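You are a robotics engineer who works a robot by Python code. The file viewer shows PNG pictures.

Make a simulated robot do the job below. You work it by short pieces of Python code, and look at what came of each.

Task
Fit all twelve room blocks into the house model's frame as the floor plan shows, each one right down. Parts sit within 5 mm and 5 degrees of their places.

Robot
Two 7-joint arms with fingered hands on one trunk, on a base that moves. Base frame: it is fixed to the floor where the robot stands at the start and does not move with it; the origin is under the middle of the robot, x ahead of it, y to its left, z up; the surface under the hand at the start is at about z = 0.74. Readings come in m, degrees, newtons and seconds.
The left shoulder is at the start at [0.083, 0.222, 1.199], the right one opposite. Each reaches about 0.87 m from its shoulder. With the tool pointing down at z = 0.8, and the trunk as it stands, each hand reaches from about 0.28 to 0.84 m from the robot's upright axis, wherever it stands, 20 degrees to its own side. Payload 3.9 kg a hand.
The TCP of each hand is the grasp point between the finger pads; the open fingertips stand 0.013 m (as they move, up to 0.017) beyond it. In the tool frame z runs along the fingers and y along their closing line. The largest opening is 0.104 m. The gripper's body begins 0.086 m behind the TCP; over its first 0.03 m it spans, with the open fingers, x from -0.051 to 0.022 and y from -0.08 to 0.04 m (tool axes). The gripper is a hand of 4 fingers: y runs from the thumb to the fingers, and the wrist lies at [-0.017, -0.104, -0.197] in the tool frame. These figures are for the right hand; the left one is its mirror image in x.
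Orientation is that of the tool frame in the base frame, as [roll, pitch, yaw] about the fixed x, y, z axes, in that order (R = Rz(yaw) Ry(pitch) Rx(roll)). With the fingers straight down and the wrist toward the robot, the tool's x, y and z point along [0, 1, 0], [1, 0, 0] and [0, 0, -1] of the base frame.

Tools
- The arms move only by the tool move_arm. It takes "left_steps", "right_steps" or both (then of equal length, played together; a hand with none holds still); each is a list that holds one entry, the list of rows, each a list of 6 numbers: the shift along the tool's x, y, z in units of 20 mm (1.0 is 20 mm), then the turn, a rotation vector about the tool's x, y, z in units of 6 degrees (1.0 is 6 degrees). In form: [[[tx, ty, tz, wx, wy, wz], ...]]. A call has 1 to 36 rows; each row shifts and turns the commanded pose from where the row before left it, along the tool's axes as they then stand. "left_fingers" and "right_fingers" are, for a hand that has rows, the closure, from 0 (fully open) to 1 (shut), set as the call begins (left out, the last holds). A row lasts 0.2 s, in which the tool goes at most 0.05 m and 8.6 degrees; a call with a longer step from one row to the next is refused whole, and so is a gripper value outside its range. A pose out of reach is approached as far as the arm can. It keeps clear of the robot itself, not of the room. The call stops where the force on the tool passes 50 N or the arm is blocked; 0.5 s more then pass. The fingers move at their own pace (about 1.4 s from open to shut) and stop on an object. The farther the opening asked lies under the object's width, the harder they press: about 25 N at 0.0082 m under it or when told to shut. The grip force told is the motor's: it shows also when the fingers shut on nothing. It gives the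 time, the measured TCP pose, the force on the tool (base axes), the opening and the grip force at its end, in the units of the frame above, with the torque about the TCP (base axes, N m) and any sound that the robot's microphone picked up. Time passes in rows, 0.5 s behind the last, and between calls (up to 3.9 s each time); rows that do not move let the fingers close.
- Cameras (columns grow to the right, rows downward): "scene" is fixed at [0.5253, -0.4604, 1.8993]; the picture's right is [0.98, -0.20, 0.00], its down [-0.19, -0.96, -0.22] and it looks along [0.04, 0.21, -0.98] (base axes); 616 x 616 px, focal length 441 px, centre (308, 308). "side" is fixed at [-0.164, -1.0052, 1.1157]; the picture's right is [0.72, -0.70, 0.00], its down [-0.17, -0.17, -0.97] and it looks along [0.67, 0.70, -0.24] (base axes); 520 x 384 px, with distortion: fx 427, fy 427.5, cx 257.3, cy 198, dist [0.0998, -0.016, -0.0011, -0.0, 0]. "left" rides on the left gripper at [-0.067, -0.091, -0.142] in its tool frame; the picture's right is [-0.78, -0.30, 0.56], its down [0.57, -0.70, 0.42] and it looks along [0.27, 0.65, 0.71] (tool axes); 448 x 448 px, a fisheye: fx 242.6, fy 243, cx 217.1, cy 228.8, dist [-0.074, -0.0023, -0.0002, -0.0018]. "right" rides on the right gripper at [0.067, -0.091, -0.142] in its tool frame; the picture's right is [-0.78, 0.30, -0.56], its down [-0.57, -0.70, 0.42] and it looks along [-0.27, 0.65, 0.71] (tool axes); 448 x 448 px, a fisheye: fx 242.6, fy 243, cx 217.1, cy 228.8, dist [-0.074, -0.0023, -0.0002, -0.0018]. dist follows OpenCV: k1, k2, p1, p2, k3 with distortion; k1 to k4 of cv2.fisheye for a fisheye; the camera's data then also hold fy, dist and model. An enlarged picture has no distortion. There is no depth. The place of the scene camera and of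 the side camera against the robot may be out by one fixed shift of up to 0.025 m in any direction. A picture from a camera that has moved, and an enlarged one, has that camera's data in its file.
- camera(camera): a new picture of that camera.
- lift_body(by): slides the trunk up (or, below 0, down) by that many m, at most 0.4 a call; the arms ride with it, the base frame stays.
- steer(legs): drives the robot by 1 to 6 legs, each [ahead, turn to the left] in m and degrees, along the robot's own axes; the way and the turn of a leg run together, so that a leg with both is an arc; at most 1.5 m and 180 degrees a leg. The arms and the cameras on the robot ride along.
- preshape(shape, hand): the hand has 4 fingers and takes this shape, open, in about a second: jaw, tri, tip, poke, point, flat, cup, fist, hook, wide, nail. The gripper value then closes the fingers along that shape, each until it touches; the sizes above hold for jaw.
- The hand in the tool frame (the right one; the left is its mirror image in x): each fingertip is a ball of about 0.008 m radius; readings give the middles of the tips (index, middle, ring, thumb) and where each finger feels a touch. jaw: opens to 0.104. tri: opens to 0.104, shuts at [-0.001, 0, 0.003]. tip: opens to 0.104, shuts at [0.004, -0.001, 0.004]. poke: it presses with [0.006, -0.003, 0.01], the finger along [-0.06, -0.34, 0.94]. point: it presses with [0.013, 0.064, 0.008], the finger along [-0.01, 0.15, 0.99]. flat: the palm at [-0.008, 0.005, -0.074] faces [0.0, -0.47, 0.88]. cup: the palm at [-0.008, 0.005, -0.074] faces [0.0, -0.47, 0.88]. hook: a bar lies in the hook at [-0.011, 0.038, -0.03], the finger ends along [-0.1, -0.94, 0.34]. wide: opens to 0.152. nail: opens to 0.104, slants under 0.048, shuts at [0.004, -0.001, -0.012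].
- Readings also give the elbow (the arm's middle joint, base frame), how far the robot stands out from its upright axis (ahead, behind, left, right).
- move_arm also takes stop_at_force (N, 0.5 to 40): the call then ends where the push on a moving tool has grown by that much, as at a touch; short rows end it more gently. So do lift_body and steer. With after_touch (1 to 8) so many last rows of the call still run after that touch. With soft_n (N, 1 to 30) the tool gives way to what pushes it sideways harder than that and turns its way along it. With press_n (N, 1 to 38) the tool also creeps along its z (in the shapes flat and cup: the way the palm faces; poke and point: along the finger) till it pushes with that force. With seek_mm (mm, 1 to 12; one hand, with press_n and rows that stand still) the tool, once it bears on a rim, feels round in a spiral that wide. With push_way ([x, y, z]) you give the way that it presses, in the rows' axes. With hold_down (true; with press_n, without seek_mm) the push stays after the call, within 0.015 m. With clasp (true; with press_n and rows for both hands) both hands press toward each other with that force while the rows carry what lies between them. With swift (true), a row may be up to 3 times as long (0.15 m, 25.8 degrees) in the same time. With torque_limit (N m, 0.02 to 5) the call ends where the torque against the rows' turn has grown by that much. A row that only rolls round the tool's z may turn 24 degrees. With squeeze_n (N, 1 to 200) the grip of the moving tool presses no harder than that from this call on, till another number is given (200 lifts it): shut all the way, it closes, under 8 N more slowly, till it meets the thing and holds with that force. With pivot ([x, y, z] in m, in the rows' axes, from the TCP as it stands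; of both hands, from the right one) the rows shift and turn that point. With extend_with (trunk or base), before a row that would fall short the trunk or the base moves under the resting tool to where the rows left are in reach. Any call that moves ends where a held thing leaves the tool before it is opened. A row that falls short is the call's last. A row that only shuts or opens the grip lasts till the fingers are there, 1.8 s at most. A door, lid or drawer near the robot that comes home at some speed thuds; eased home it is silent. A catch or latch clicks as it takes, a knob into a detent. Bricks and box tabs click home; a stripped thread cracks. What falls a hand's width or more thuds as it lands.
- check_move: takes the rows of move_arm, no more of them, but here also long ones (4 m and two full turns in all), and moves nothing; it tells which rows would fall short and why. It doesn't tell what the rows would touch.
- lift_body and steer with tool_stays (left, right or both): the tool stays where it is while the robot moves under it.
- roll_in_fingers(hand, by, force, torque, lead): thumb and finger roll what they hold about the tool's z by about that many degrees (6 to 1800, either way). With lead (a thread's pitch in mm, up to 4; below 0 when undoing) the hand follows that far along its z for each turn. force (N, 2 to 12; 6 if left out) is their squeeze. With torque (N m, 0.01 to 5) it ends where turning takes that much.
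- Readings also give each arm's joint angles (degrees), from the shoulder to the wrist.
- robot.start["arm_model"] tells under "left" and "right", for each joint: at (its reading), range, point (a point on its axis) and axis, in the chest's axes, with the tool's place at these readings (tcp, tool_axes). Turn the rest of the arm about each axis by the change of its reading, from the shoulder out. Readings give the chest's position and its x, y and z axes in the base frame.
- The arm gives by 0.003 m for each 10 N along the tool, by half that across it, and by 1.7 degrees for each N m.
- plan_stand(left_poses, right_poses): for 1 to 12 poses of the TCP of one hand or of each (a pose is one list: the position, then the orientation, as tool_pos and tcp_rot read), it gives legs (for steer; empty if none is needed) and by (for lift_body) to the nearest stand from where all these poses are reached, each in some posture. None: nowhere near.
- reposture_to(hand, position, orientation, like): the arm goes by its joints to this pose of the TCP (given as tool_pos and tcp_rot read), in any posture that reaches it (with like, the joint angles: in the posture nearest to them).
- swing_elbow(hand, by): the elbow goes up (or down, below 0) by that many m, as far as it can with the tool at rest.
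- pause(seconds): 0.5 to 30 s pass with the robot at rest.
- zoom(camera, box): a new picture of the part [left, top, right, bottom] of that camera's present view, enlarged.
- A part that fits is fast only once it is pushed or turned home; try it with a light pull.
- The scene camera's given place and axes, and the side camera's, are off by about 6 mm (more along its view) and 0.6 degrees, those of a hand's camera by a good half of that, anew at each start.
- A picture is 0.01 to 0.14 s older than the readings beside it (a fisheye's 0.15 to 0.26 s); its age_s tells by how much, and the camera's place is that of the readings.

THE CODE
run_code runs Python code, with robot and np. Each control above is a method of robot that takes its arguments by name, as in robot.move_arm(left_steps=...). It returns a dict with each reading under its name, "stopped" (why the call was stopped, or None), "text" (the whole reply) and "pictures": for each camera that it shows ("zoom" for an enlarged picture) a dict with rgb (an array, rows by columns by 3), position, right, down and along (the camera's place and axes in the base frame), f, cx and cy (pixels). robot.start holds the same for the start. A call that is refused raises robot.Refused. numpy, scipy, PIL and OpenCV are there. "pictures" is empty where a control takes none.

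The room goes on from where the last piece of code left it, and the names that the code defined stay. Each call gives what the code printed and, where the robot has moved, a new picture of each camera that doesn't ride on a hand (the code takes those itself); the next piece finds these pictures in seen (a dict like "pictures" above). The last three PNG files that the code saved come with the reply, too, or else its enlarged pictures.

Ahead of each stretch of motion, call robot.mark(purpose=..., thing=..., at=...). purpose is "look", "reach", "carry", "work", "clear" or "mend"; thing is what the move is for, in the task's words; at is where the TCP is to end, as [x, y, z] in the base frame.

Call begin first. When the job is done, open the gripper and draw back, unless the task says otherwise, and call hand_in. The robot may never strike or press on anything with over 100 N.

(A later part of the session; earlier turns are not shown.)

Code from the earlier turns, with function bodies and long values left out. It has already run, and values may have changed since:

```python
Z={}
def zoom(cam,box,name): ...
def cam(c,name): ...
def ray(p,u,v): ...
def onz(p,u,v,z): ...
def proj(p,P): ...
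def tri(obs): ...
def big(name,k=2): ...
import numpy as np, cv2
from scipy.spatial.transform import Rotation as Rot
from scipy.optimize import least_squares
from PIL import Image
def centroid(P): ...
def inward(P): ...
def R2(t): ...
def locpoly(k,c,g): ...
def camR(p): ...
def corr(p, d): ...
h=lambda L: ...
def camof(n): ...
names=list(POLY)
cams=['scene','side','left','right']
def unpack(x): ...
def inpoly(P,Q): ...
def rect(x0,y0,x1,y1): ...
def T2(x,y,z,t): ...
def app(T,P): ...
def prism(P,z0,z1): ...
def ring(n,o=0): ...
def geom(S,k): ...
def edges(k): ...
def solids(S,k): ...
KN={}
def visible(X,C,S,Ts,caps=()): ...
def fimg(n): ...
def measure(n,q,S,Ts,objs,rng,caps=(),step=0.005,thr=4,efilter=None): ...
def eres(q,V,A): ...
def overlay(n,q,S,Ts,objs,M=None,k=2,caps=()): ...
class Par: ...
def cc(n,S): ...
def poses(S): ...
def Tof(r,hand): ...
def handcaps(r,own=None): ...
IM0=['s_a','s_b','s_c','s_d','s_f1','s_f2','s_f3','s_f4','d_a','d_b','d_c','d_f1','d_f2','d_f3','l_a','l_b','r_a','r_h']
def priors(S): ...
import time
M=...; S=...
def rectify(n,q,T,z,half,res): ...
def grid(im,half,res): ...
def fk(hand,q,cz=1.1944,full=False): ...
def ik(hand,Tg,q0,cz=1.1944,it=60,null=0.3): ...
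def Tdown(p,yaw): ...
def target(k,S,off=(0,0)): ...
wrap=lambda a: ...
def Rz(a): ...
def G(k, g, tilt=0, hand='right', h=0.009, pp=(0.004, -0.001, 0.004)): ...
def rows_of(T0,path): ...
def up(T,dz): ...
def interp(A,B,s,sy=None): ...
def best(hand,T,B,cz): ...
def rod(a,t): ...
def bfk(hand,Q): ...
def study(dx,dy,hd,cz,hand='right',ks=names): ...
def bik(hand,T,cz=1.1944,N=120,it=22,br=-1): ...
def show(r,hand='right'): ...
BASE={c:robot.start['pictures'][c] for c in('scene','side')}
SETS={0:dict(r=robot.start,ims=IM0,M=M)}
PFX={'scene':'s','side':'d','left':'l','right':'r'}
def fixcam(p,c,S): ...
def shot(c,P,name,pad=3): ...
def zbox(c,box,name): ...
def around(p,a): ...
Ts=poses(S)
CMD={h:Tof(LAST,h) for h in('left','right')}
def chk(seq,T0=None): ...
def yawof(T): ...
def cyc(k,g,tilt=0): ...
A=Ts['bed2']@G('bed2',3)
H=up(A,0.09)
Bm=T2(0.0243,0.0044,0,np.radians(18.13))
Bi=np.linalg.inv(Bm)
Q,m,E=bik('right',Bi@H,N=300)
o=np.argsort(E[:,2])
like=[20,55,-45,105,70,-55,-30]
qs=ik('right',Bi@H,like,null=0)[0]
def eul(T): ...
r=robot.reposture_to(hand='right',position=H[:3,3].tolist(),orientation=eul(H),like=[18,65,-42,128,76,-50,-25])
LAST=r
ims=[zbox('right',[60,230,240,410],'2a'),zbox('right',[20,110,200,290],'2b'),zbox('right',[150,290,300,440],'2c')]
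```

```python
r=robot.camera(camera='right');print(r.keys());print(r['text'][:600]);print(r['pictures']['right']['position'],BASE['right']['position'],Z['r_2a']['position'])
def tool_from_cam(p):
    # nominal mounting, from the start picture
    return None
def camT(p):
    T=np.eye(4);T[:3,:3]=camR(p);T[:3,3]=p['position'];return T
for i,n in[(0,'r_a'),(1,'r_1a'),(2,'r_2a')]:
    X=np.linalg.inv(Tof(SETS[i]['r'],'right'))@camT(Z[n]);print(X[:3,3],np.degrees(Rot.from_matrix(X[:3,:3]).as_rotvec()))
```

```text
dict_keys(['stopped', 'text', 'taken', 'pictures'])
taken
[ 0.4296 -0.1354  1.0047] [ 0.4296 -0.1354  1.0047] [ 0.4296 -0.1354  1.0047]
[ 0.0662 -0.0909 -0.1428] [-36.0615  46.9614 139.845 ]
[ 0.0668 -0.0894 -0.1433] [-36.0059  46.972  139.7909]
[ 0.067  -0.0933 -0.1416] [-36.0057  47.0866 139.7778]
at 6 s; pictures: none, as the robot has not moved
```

```python
def setof(n):
    for i,s in SETS.items():
        if n in s['ims']: return i
def cc(n,S,i=None):
    c=camof(n);q=fixcam(Z[n],c,S)
    if c in('left','right'):
        key='n%s%s'%(c[0],setof(n) if i is None else i)
        if key in S: q=corr(q,S[key])
    return q
def T6(x):
    T=np.eye(4);T[:3,:3]=Rot.from_euler('xyz',x[3:6]).as_matrix();T[:3,3]=x[:3];return T
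def x6(T): return np.r_[T[:3,3],Rot.from_matrix(T[:3,:3]).as_euler('xyz')]
for i in SETS: SETS[i]['st']={k:k for k in names}
def posesof(S,st):
    Ts={'frame':T2(*S['frame'])}
    for k,key in st.items():
        x=S[key]
        if len(x)==6: Ts[k]=T6(x)
        elif key.endswith('@f'): Ts[k]=Ts['frame']@T2(x[0],x[1],S['blk'][2],x[2])
        else: Ts[k]=T2(x[0],x[1],S['zt'][0],x[2])
    return Ts
def domeasure(i,S,rng,objs=None):
    s=SETS[i];Ts=posesof(S,s['st']);s['M']={}
    for n in s['ims']:
        q=cc(n,S,i);c=camof(n)
        k=1 if c in('scene','side') else max(1,Z[n]['f']/300)
        s['M'][n]=measure(n,q,S,Ts,objs or list(Ts),rng*min(k,1.6),handcaps(s['r'],c),thr=4 if c in('scene','side') else 3)
def setres(i,S):
    s=SETS[i];Ts=posesof(S,s['st']);V={};r=[np.zeros(0)]
    for n in s['ims']:
        q=cc(n,S,i);X=[];AA=[]
        for k,A in s['M'][n].items():
            if k not in V: V[k]=app(Ts[k],geom(S,k))
            a=A[:,0].astype(int);b=A[:,1].astype(int);X.append(V[k][a]+(V[k][b]-V[k][a])*A[:,2:3]);AA.append(A)
        if not X: continue
        X=np.vstack(X);A=np.vstack(AA);w=1 if camof(n) in('scene','side') else 0.7
        r.append(((proj(q,X)*A[:,3:5]).sum(1)-A[:,5])*A[:,6]*w)
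    r=np.concatenate(r);return np.sign(r)*0.7*np.sqrt(np.log1p((r/0.7)**2))
def fit(S,ids,keys,rngs=(4,3,2.5),extra=None,objs=None,W=1.0):
    for rng in rngs:
        for i in ids: domeasure(i,S,rng,objs)
        par=Par(S,keys)
        def res(x):
            S=par.get(x);r=[setres(i,S)*W for i in ids]+[priors(S)]
            r+=[S[k]/np.r_[[0.0007]*3,[np.radians(0.1)]*3] for k in keys if k[:2] in('nr','nl')]
            if extra: r.append(extra(S))
            return np.concatenate(r)
        sol=least_squares(res,par.x0,x_scale=0.001,max_nfev=8);S=par.get(sol.x)
    fit.sol=sol;fit.par=par
    return S
for k in['nr0','nr1','nr2','nl0','nl1']: S[k]=np.zeros(6)
t0=time.time()
S=fit(S,[0,1,2],cams+['sh','zt','blk','frame','fr','nr0','nr1','nr2','nl0','nl1']+names,rngs=(5,3,2.5))
print(time.time()-t0,len(fit.sol.fun),fit.sol.fun.std())
for k,v in S.items(): print(k,v*1000 if k in('blk','fr') or k[0]=='n' else v)
Ts=posesof(S,SETS[2]['st'])
def ov(i,ims,k=2,S_=None):
    S_=S_ or S;s=SETS[i];Ts=posesof(S_,s['st']);L=[overlay(n,cc(n,S_,i),S_,Ts,list(Ts),s['M'].get(n),k=k,caps=handcaps(s['r'],camof(n))) for n in ims]
    h=max(a.shape[0] for a in L);return np.hstack([np.pad(a,((0,h-a.shape[0]),(0,0),(0,0))) for a in L])
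Image.fromarray(ov(2,['r_2a','r_2c'])).save('a.png')
```

```text
39.88727927207947 9232 0.3835245244963514
scene [-0.0031 -0.0041  0.002  -0.0038  0.0055 -0.0018]
side [ 0.0051 -0.0019 -0.0024 -0.0013 -0.009  -0.0063]
left [ 0.0016  0.0003  0.0045  0.0064 -0.0038 -0.0016]
right [ 0.0007  0.0004 -0.0051 -0.0024  0.0018  0.0008]
sh [ 0.0048 -0.0017  0.0117]
zt [0.7573]
blk [30.0023  0.7196 13.4763]
master [0.716  0.0531 1.4352]
patio [ 0.7463 -0.0836  1.435 ]
bed2 [ 0.4986 -0.0504 -1.6539]
great [0.5136 0.0831 1.4344]
bath [0.6096 0.064  1.4342]
bed3 [ 0.6081 -0.0755  0.295 ]
kitchen [ 0.4062  0.2692 -1.7195]
ensuite [ 0.4032 -0.0405  3.0074]
dining [0.7313 0.1896 2.9561]
garage [ 0.6354  0.212  -1.7055]
entry [0.5347 0.2063 2.6803]
office [0.4193 0.0874 1.3983]
frame [ 0.4517 -0.3256  0.7588 -1.7065]
fr [301.5926 211.5083  11.6955   9.8026  40.3552]
nr0 [ 0.5884 -0.2399 -0.4195  1.2054  0.2683  1.0439]
nr1 [-0.4389  0.2807 -0.0929  0.1198 -1.2643  0.0512]
nr2 [-0.0778 -0.003  -0.0055 -1.8182  1.3711 -0.9301]
nl0 [-0.3723  0.5948  0.2566 -0.2915 -1.0426  0.8979]
nl1 [ 0.5385 -0.5651  0.1953  1.6113  0.2501 -1.2347]
at 6 s; pictures: a.png
```

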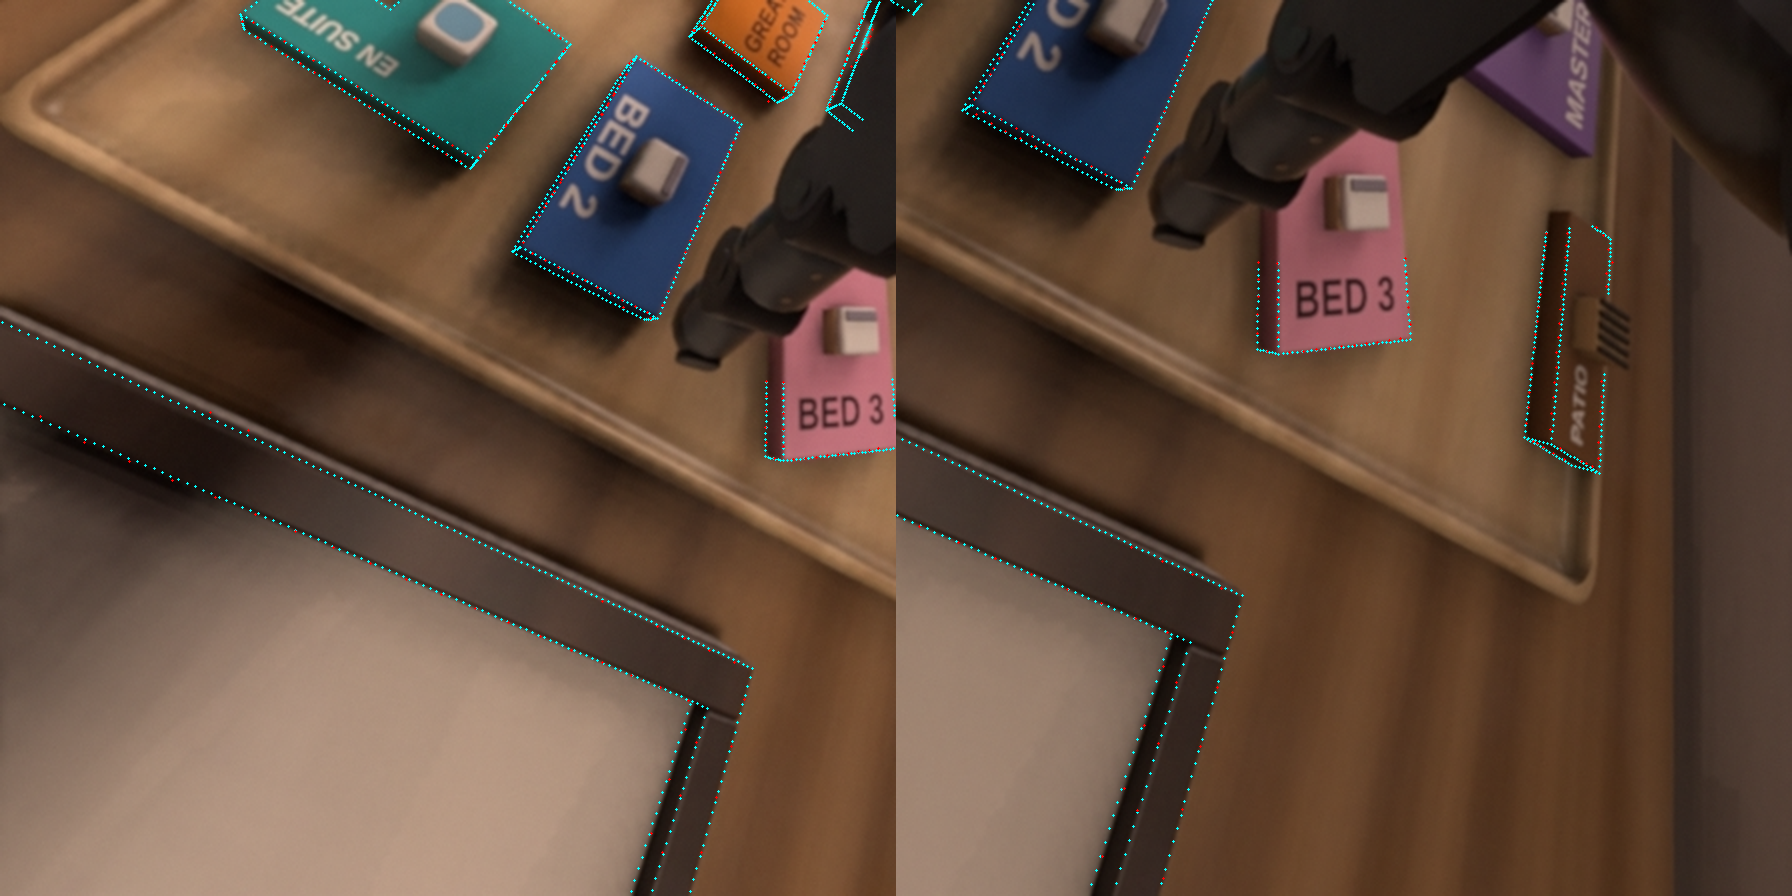

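```python
def tips_ov(n,q,T,tips,k=2):
    a=Z[n]['rgb'];im=np.array(Image.fromarray(a).resize((a.shape[1]*k,a.shape[0]*k),Image.LANCZOS))
    for tp in tips:
        c=app(T,np.array(tp));d=c-q['position'];d/=np.linalg.norm(d);e1=np.cross(d,[0,0,1.]);e1/=np.linalg.norm(e1);e2=np.cross(d,e1)
        for t in np.linspace(0,6.28,30):
            u,v=proj(q,c+0.008*(np.cos(t)*e1+np.sin(t)*e2))*k;cv2.circle(im,(int(u),int(v)),1,(0,255,0),-1)
    return im
tips=np.array(LAST['right_fingertips'])[[0,3]]
n=shot('side',app(H,tips),'2t',pad=8)
n2=zbox('right',[150,190,260,370],'2t')
Image.fromarray(tips_ov(n,fixcam(Z[n],'side',S),H,tips,3)).save('a.png')
Image.fromarray(tips_ov(n2,cc(n2,S,2),H,tips,2)).save('b.png')
```

```text
at 6 s; pictures: a.png, b.png
```

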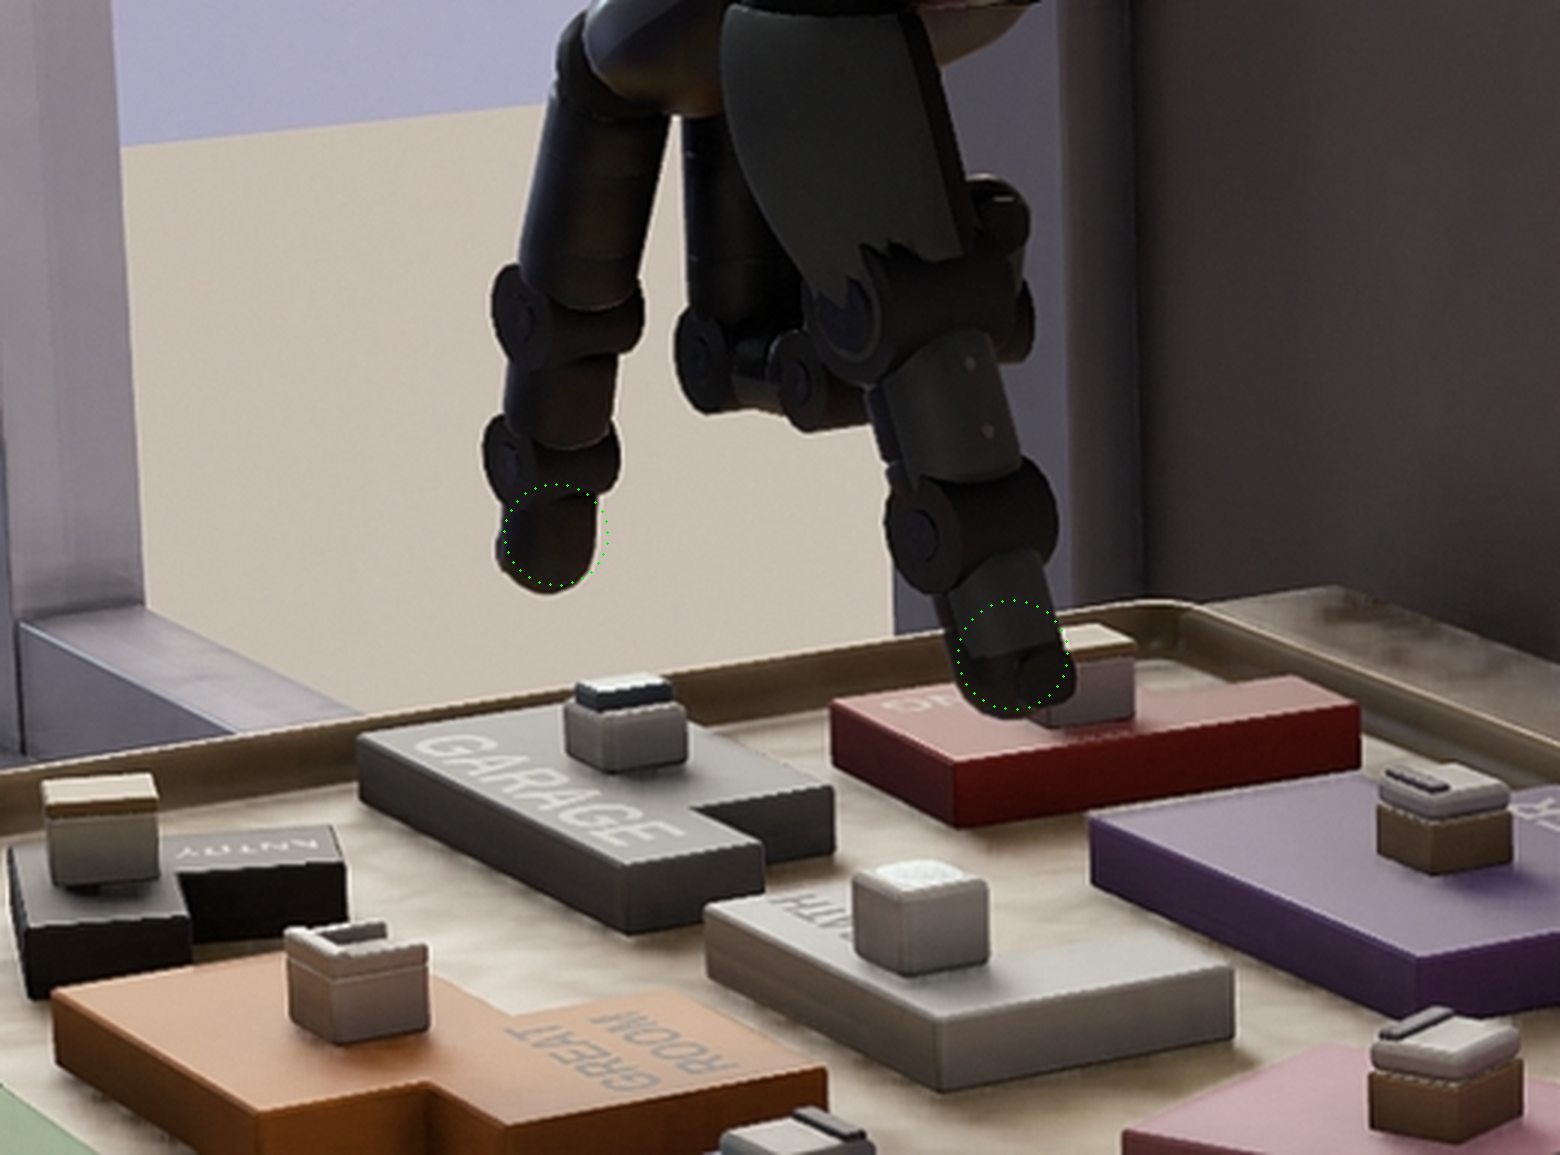

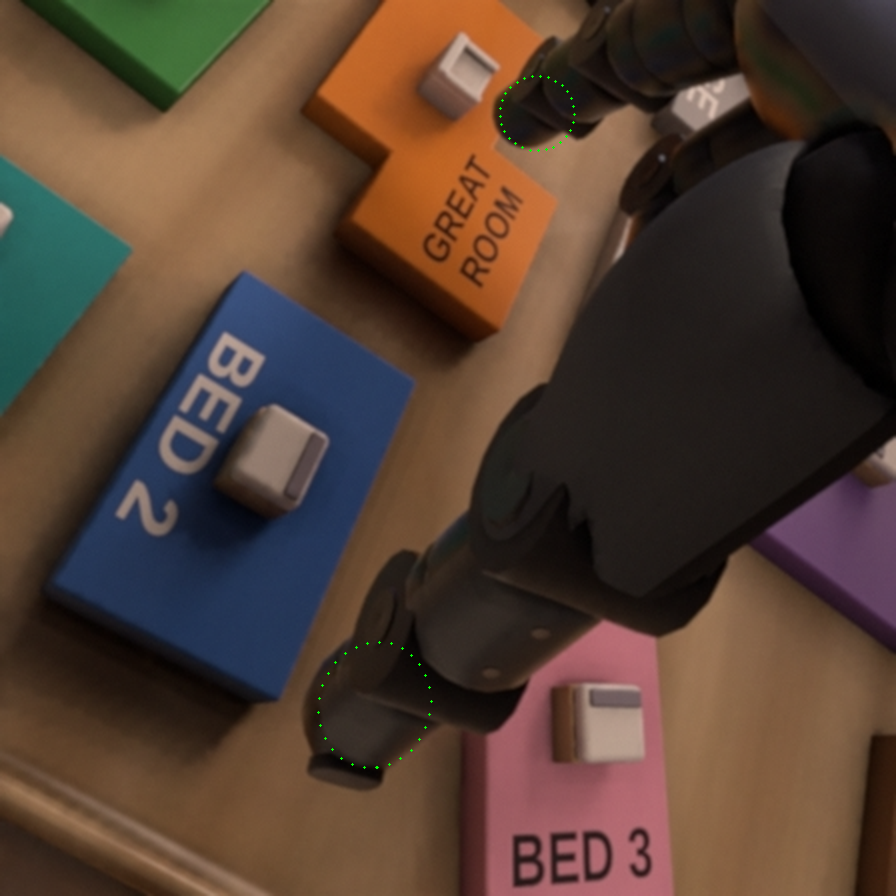

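```python
def ease(s): s=np.clip(s,0,1);return s*s*(3-2*s)
def go(path,fingers=None,left=None,**kw):
    global LAST
    a=dict(right_steps=[rows_of(CMD['right'],path)])
    if left is not None: a['left_steps']=[rows_of(CMD['left'],left)]
    if fingers is not None: a['right_fingers']=fingers
    r=robot.move_arm(**a,**kw);LAST=r;CMD['right']=path[-1].copy()
    if left is not None: CMD['left']=left[-1].copy()
    show(r);return r
def line(B,n,A=None):
    A=CMD['right'] if A is None else A
    return [interp(A,B,ease((i+1)/n)) for i in range(n)]
A=Ts['bed2']@G('bed2',3)
r=go(line(up(A,0.024),6),fingers=0.66)
print(CMD['right'][:3,3],eul(CMD['right']));print(r['right_fingertips']);print(r['pictures'].keys())
```

```text
stopped None t 7.5 pos [0.5022, -0.0497, 0.7935] rot [-179.8, -0.1, 175.3] F [-0.2, 0.0, 0.5] gap 0.036 gf 0.0 q [11.0, 71.7, -39.2, 123.7, 75.5, -44.1, -27.3] chest [0.0252, 0.0035, 1.1931]
[ 0.5027 -0.0498  0.7943] [180.0, 0.0, 175.2385266970005]
[[0.0088, 0.0234, 0.0035], [-0.0112, -0.0029, -0.0459], [-0.0295, -0.0072, -0.0553], [0.0005, -0.0283, 0.0026]]
dict_keys([])
at 7 s; pictures: scene, side
```

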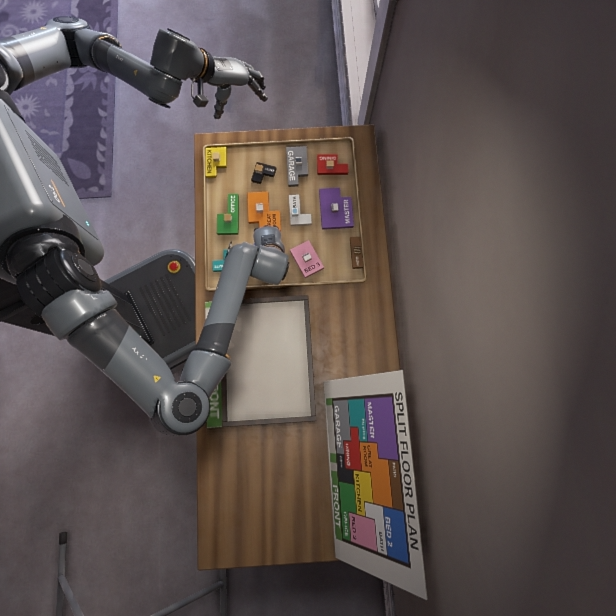

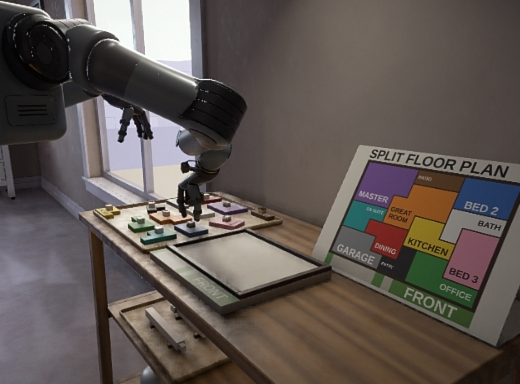

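```python
SK=12.5
def G(k,g,tilt=0,h=0.0105,pp=(0.0042,-0.002,0.0035)):
    R=Rot.from_euler('xyz',[180,0,90*g],degrees=True).as_matrix()@Rot.from_euler('y',tilt,degrees=True).as_matrix()@Rz(SK)
    T=np.eye(4);T[:3,:3]=R;T[:3,3]=np.r_[KN[k],h]-R@np.array(pp);return T
A=Ts['bed2']@G('bed2',3);print(A[:3,3],eul(A),app(np.linalg.inv(Ts['bed2'])@A,np.array([[0.008,0.016,0.004],[0,-0.02,0.003]])))
C0=CMD['right'];path=[interp(C0,A,ease((i+1)/5),ease((i+1)/3)) for i in range(5)]
r=go(path)
BASE['right']=robot.camera(camera='right')['pictures']['right']
n=shot('side',around(A[:3,3],0.03),'3t',pad=8);n2=zbox('right',[110,190,270,370],'3t')
tips=np.array(r['right_fingertips'])[[0,3]];print(tips)
Image.fromarray(tips_ov(n,fixcam(Z[n],'side',S),A,tips,2)).save('a.png')
Image.fromarray(tips_ov(n2,fixcam(Z[n2],'right',S),A,tips,2)).save('b.png')
```

```text
[ 0.5032 -0.0498  0.7713] [180.0, 0.0, 162.7385266970005] [[-0.0184  0.0002  0.01  ]
 [ 0.0185  0.0002  0.011 ]]
stopped None t 8.8 pos [0.5035, -0.0494, 0.7724] rot [179.8, 0.0, 163.1] F [0.1, 0.0, 1.4] gap 0.0346 gf 0.0 q [5.1, 68.1, -39.7, 123.7, 57.8, -39.8, -9.6] chest [0.0252, 0.0035, 1.1932]
[[ 0.0093  0.0252  0.0042]
 [ 0.0003 -0.0263  0.003 ]]
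at 9 s; pictures: scene, side, a.png, b.png
```

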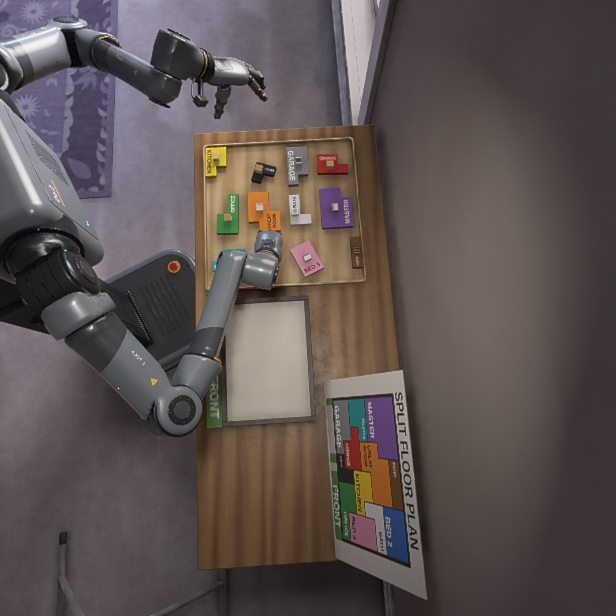

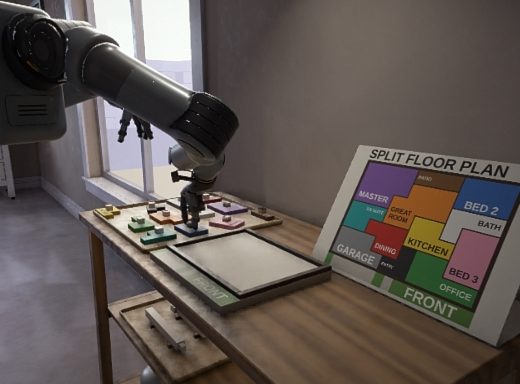

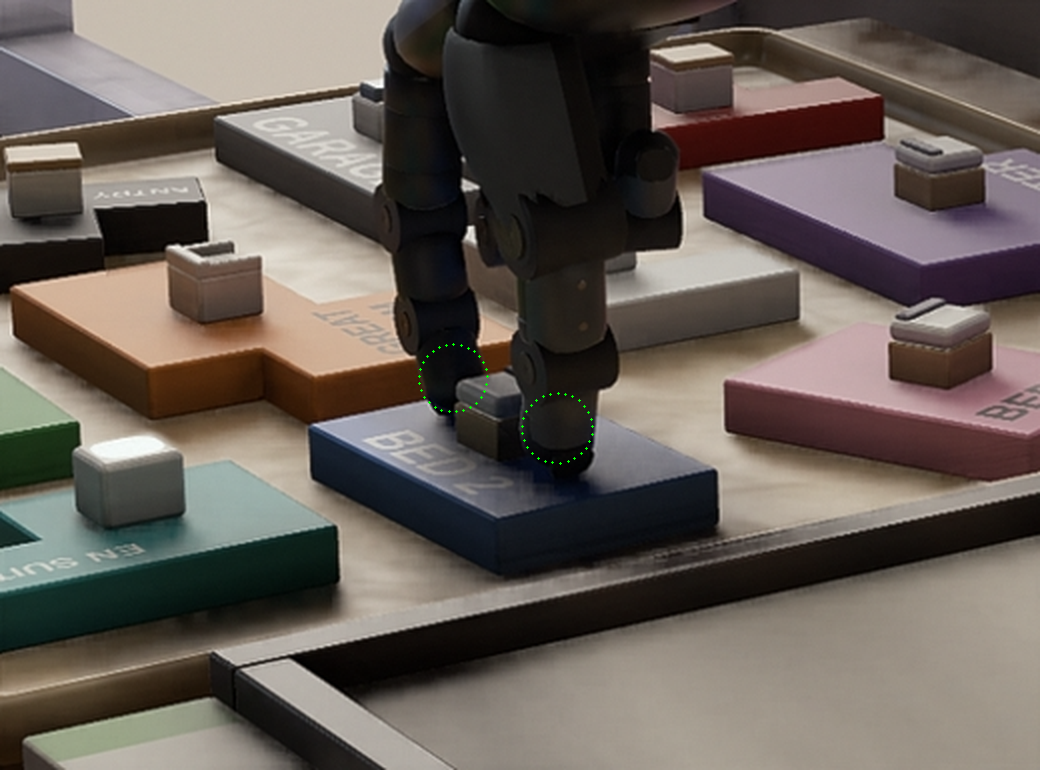

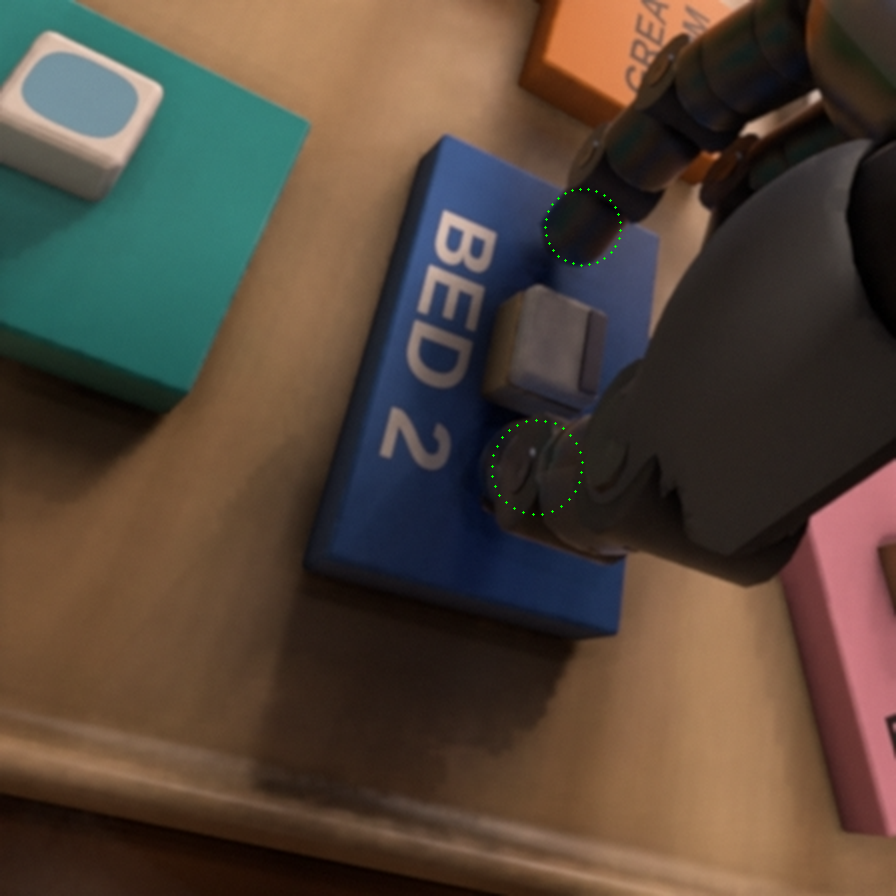

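```python
def look(i,k,st,p,r=None,a=0.075):
    # pictures of block k at about p, standing still
    BASE['right']=robot.camera(camera='right')['pictures']['right']
    P=around(p,a)
    ims=[shot('scene',P,f'{i}a'),shot('side',around(p,a*0.8),f'{i}a'),zbox('right',[120,195,280,355],f'{i}a'),zbox('right',[40,120,300,400],f'{i}b')]
    SETS[i]=dict(r=r or LAST,ims=ims,st=dict(st));S[f'nr{i}']=np.zeros(6)
    return ims
ST={k:k for k in names}
look(3,'bed2',ST,Ts['bed2'][:3,3])
r=go([CMD['right']],fingers=1.0,squeeze_n=15);print(r['text'])
st=dict(ST);st['bed2']='h4';S['h4']=x6(Ts['bed2'])
look(4,'bed2',st,Ts['bed2'][:3,3])
S=fit(S,[3],['nr3']);S=fit(S,[4],['nr4','h4'],rngs=(6,4,2.5))
print(S['nr3']*1000,S['nr4']*1000)
d=x6(np.linalg.inv(Ts['bed2'])@T6(S['h4']));print(d[:3]*1000,np.degrees(d[3:]))
Image.fromarray(ov(4,['r_4a','d_4a'])).save('a.png')
```

```text
stopped None t 10.5 pos [0.5036, -0.0495, 0.7714] rot [179.9, 0.0, 163.1] F [0.4, -0.6, 0.2] gap 0.0176 gf 15.0 q [5.1, 68.1, -39.7, 123.6, 57.7, -39.8, -9.6] chest [0.0251, 0.0036, 1.1931]
time_s: 10.5
left_tool_pos: [0.5119, 0.2609, 0.9816]
left_tcp_rot: [-180.0, 0.0, 108.2]
left_contact_force: [-0.4, 0.5, -0.6]
left_mean force: [0.08, -0.08, -0.04]
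left_torque: [0.01, 0.0, 0.0]
left_finger_gap: 0.1036
left_gripper_force: 0.0
left_shape: jaw
left_fingertips: [[-0.0124, 0.0596, 0.0034], [0.0109, 0.0589, 0.0048], [0.0355, 0.0602, 0.0001], [-0.0001, -0.0589, 0.0008]]
left_joint angles: [38.6, 42.9, -43.0, 125.1, 28.0, -95.4, 63.7]
left_elbow: [0.1589, 0.4518, 1.0431]
right_tool_pos: [0.5036, -0.0495, 0.7714]
right_tcp_rot: [179.9, 0.0, 163.1]
right_contact_force: [0.4, -0.6, 0.2]
right_mean force: [-0.14, -0.36, 1.95]
right_torque: [-0.04, 0.01, -0.02]
right_finger_gap: 0.0176
right_gripper_force: 15.0
right_shape: tip
right_fingertips: [[0.0079, 0.0142, 0.0025], [-0.0114, -0.0022, -0.0513], [-0.0293, -0.0065, -0.0584], [-0.0016, -0.0149, 0.0018]]
right_touch: [[0.0071, 0.0095, 0.003], -, -, [0.0003, -0.0112, 0.0043]]
right_joint angles: [5.1, 68.1, -39.7, 123.6, 57.7, -39.8, -9.6]
right_elbow: [0.2832, -0.4209, 1.0718]
right joints allow a turn about the tool's z of: [150.0, -200.0]
trunk travel left (down, up): [-0.648, 0.292]
robot x, y, heading: [0.0224, 0.0013, 18.0]
stands out: [0.621, 0.235, 0.458, 0.56]
chest position: [0.0251, 0.0036, 1.1931]
chest axes: [[0.9503, 0.3113, -0.0001], [-0.3113, 0.9503, 0.0], [0.0001, 0.0001, 1.0]]
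[ 1.8881 -1.4401 -0.9613  0.3232  0.1019  0.7681] [ 1.2518 -0.5207  0.1734  0.4567 -0.6522  0.1311]
[-1.4276  0.8488  0.2291] [-0.0992 -0.2895  3.7923]
at 10 s; pictures: scene, side, a.png
```

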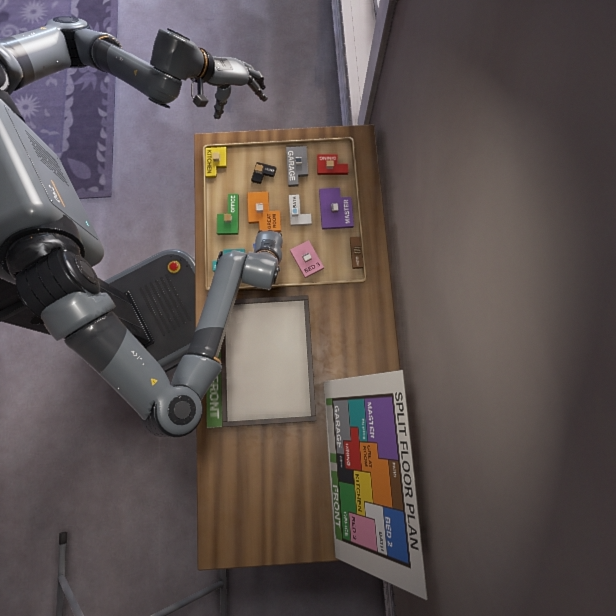

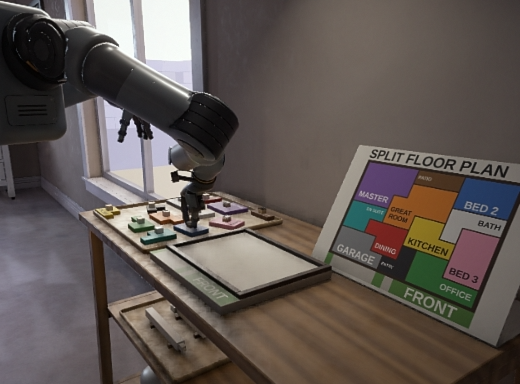

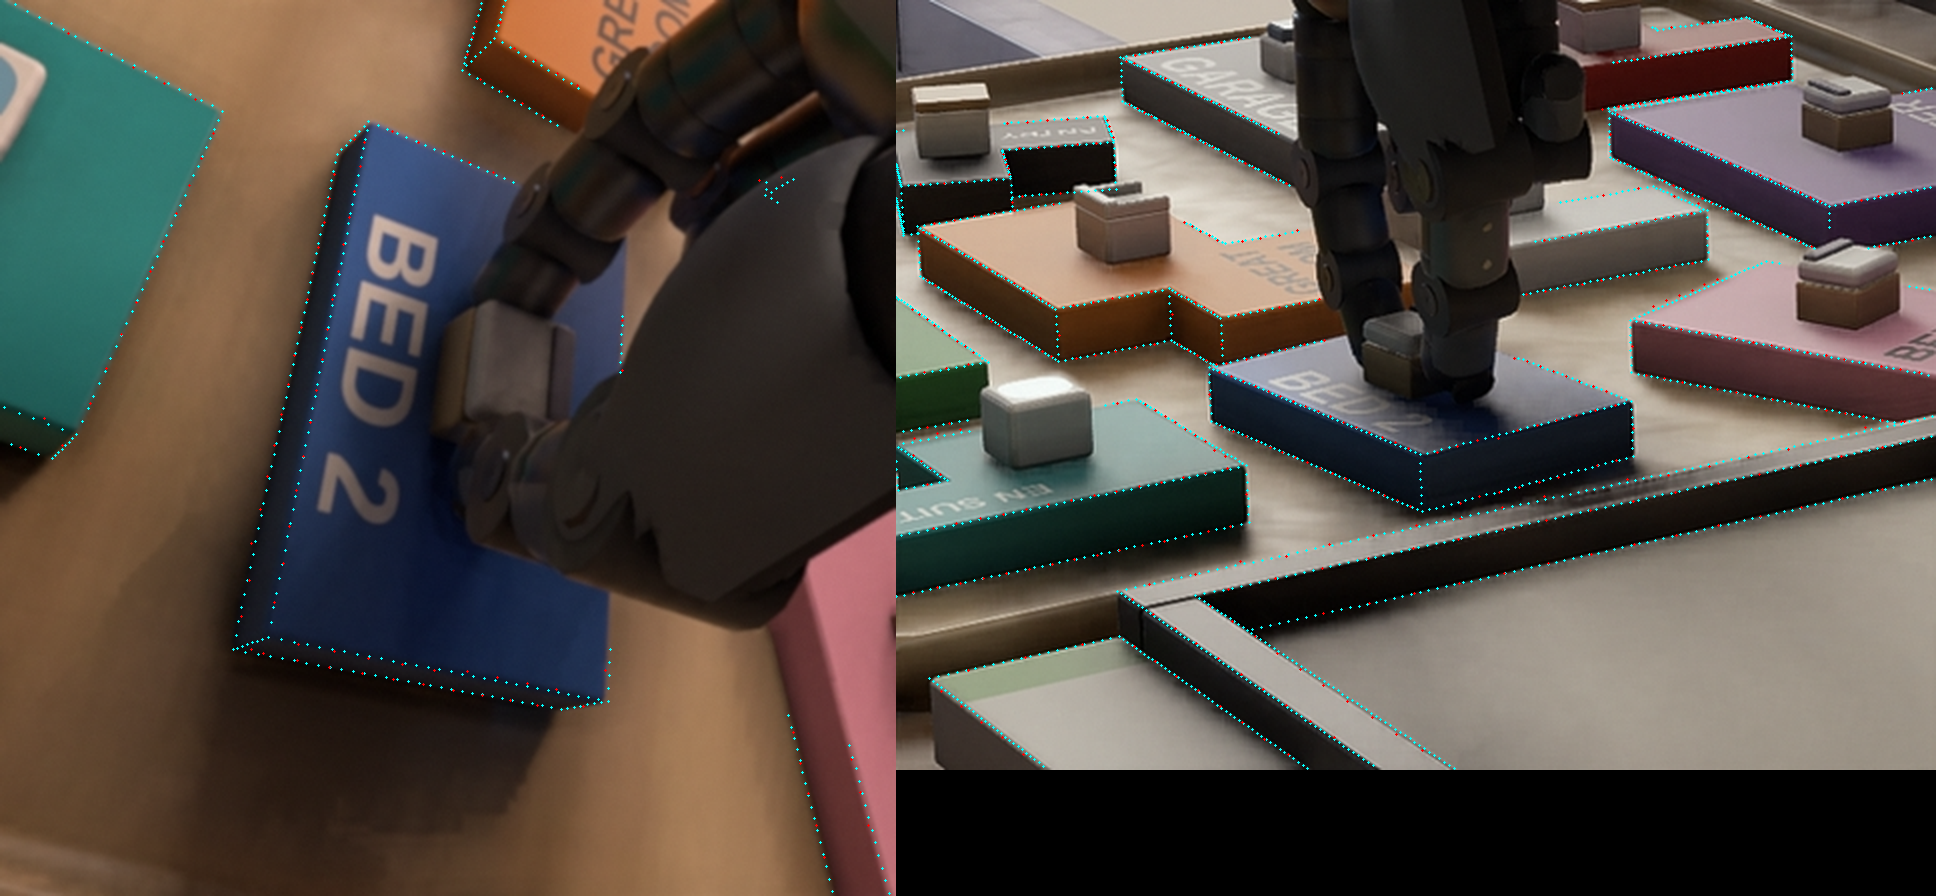

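```python
r=go([CMD['right']]*2,fingers=1.0,squeeze_n=5);print(r['right_fingertips'],r.get('right_touch'),r.get('right_mean force'))
st=dict(ST);st['bed2']='h5';S['h5']=S['h4'].copy()
look(5,'bed2',st,Ts['bed2'][:3,3])
S=fit(S,[5],['nr5','h5'],rngs=(7,5,3,2.5))
print(S['nr5']*1000)
d=x6(np.linalg.inv(Ts['bed2'])@T6(S['h5']));print(d[:3]*1000,np.degrees(d[3:]))
Image.fromarray(ov(5,['r_5a','d_5a'])).save('a.png')
```

```text
stopped None t 11.4 pos [0.5038, -0.0493, 0.7716] rot [179.8, 0.0, 163.2] F [-0.2, 0.2, 0.4] gap 0.0177 gf 5.9 q [5.1, 68.1, -39.7, 123.6, 57.9, -39.7, -9.7] chest [0.0252, 0.0035, 1.1931]
[[0.0076, 0.0144, 0.0044], [-0.0109, -0.002, -0.0574], [-0.0302, -0.0053, -0.064], [-0.001, -0.0175, 0.0021]] [[0.0067, 0.0087, 0.0054], None, None, [0.0009, -0.0104, 0.0035]] [0.14, -0.01, 0.42]
[ 1.3431 -0.6754  0.2573  0.0461 -0.0358 -0.0703]
[-1.8971  0.9444  0.0387] [-0.0863 -0.0186  4.4731]
at 11 s; pictures: scene, side, a.png
```

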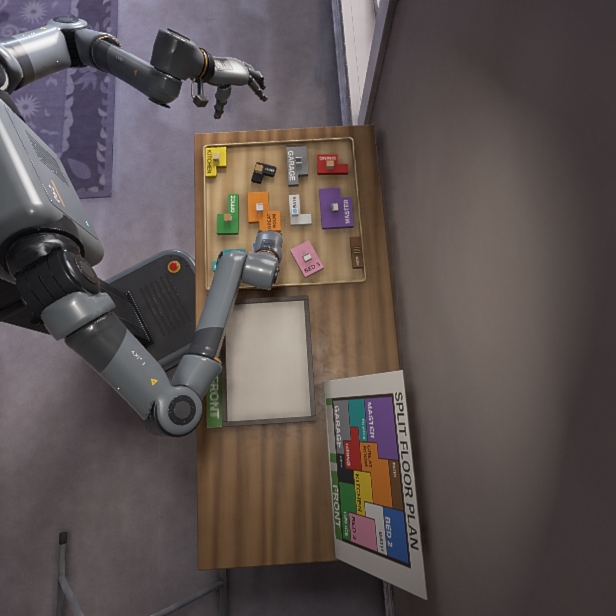

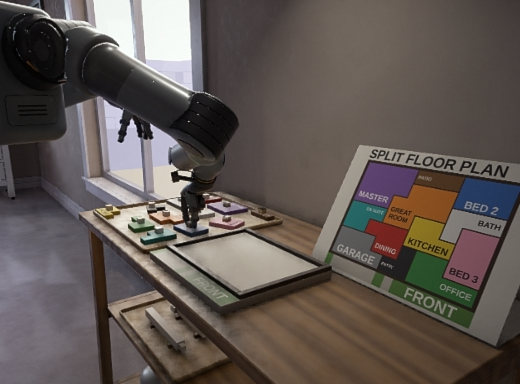

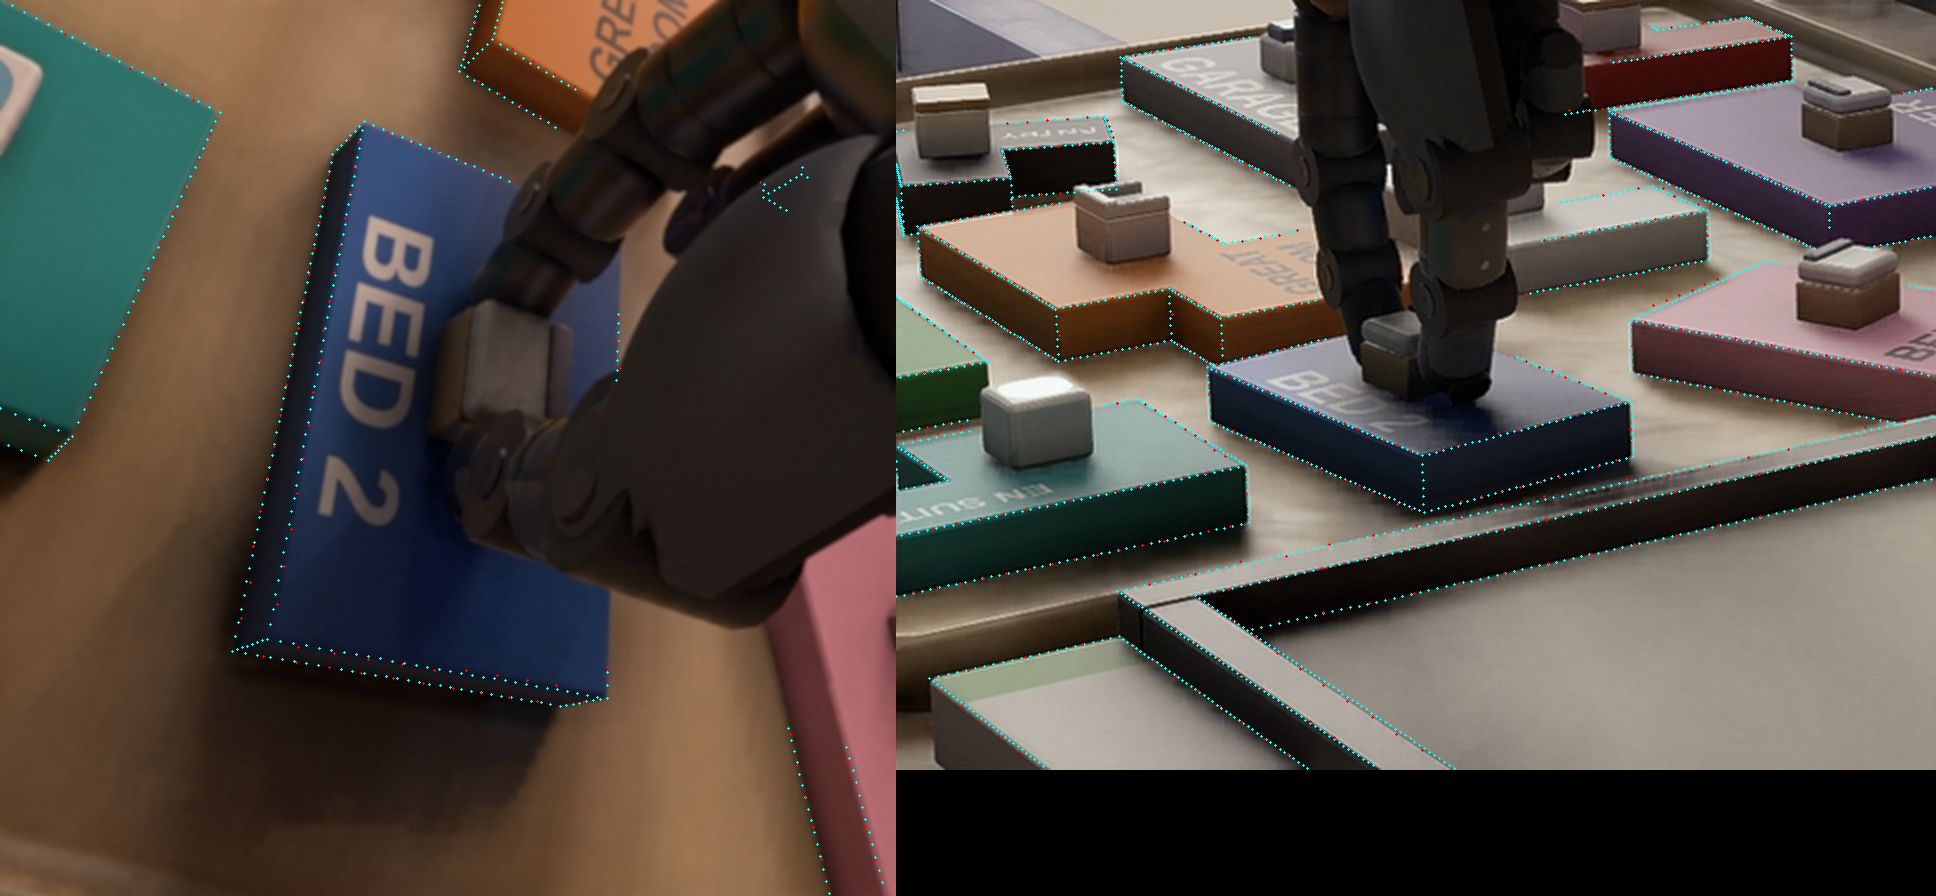

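```python
def trap(s,a=0.25):
    s=np.clip(s,0,1);v=1/(1-a)
    return np.where(s<a,0.5*v*s*s/a,np.where(s>1-a,1-0.5*v*(1-s)**2/a,v*(s-a/2)))
def arc(A,B,zmax,t0=0.14,t1=0.86,nmin=10,vmax=0.042):
    dy=abs(yawof(B)-yawof(A));a=0.3 if dy<130 else 0.13
    for n in range(nmin,37):
        P=[]
        for i in range(1,n+1):
            t=i/n;s=(t-t0)/(t1-t0);T=interp(A,B,float(trap(s,0.35)),float(trap(s,a)))
            T[2,3]=A[2,3]+(zmax-A[2,3])*ease(t/(2.1*t0))+(B[2,3]-zmax)*ease((t-(1-2.1*(1-t1)))/(2.1*(1-t1)));P.append(T)
        R=np.array(rows_of(A,P))
        if np.linalg.norm(R[:,:3],axis=1).max()*0.02<vmax and np.linalg.norm(R[:,3:],axis=1).max()*6<8.5: return P
    raise Exception('too long')
Gh=np.linalg.inv(T6(S['h5']))@CMD['right']   # tool in the block's frame
kn=app(np.linalg.inv(Gh),np.r_[KN['bed2'],0.0105]);print('knob centre in tool',kn)
B=up(target('bed2',S,(-0.001,-0.001)),0.016)@Gh
path=arc(CMD['right'],B,0.85);print(len(path))
LP=Tdown([0.27,0.56,1.0],140)
lp=line(LP,len(path),CMD['left'])
print(robot.check_move(right_steps=[rows_of(CMD['right'],path)],left_steps=[rows_of(CMD['left'],lp)])['text'])
```

```text
knob centre in tool [0.0037 0.0001 0.0035]
20
every row is in reach
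left fingertips at the last pose, as now bent (base frame): [[0.318, 0.598, 0.997], [0.301, 0.614, 0.996], [0.283, 0.629, 1.0], [0.232, 0.515, 0.999]]
right fingertips at the last pose, as now bent (base frame): [[0.513, -0.424, 0.799], [0.524, -0.447, 0.86], [0.54, -0.458, 0.867], [0.508, -0.456, 0.801]]
at 11 s; pictures: scene, side
```

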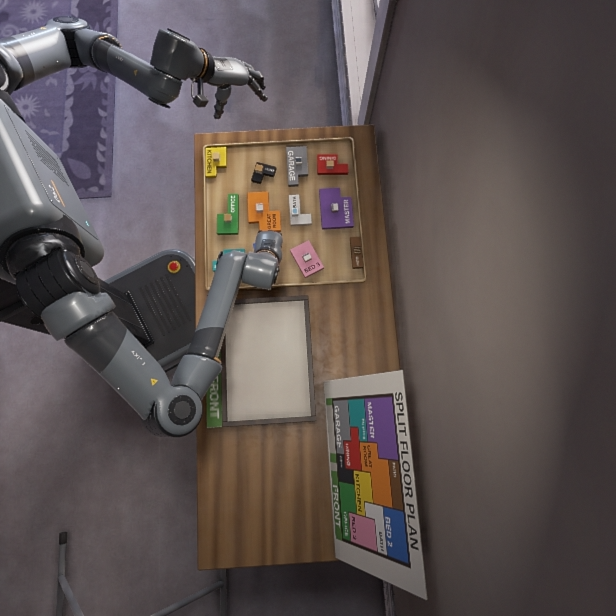

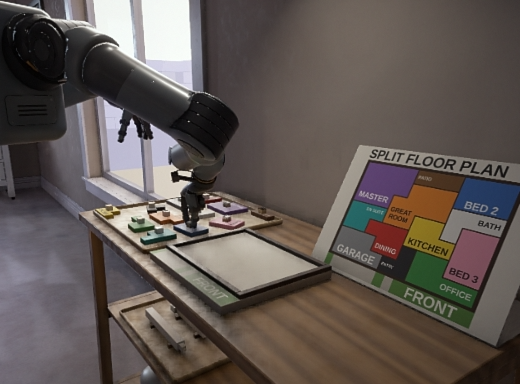

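```python
LABEL=dict(master='MASTER',patio='PATIO',bed2='BED 2',great='GREAT ROOM',bath='BATH',bed3='BED 3',kitchen='KITCHEN',ensuite='EN SUITE',dining='DINING',garage='GARAGE',entry='ENTRY',office='OFFICE')
def mark(p,k,T): robot.mark(purpose=p,thing=LABEL[k]+' block',at=T[:3,3].round(4).tolist())
mark('carry','bed2',target('bed2',S)@Gh)
r=go(path,left=lp);print(CMD['right'][:3,3],eul(CMD['right']))
def rel(k,T):
    d=x6(np.linalg.inv(target(k,S))@T);return np.r_[d[:3]*1000,np.degrees(d[3:])].round(2)
st=dict(ST);st['bed2']='h6';S['h6']=x6(CMD['right']@np.linalg.inv(Gh))
look(6,'bed2',st,S['h6'][:3])
print('expected',rel('bed2',T6(S['h6'])))
S=fit(S,[6],['nr6','h6'],rngs=(8,5,3,2.5))
print(S['nr6']*1000,'measured',rel('bed2',T6(S['h6'])))
Image.fromarray(ov(6,['r_6a','r_6b'])).save('a.png');Image.fromarray(ov(6,['s_6a','d_6a'])).save('b.png')
```

```text
stopped None t 16.3 pos [0.515, -0.4401, 0.8032] rot [-180.0, 0.3, 155.4] F [0.1, 0.3, -0.4] gap 0.0154 gf 4.6 q [-29.0, 57.7, 26.8, 91.6, 98.9, -74.3, -74.3] chest [0.0246, 0.004, 1.1953]
[ 0.5142 -0.4403  0.8026] [179.95704723956828, 0.07714072560404471, 155.25174494262734]
expected [-1. -1. 16.  0.  0.  0.]
[ 1.1832 -0.7149 -1.6303  2.2654 -1.6163 -0.5176] measured [-1.45  0.35 14.99 -0.17 -1.75 -4.34]
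at 16 s; pictures: scene, side, a.png
```

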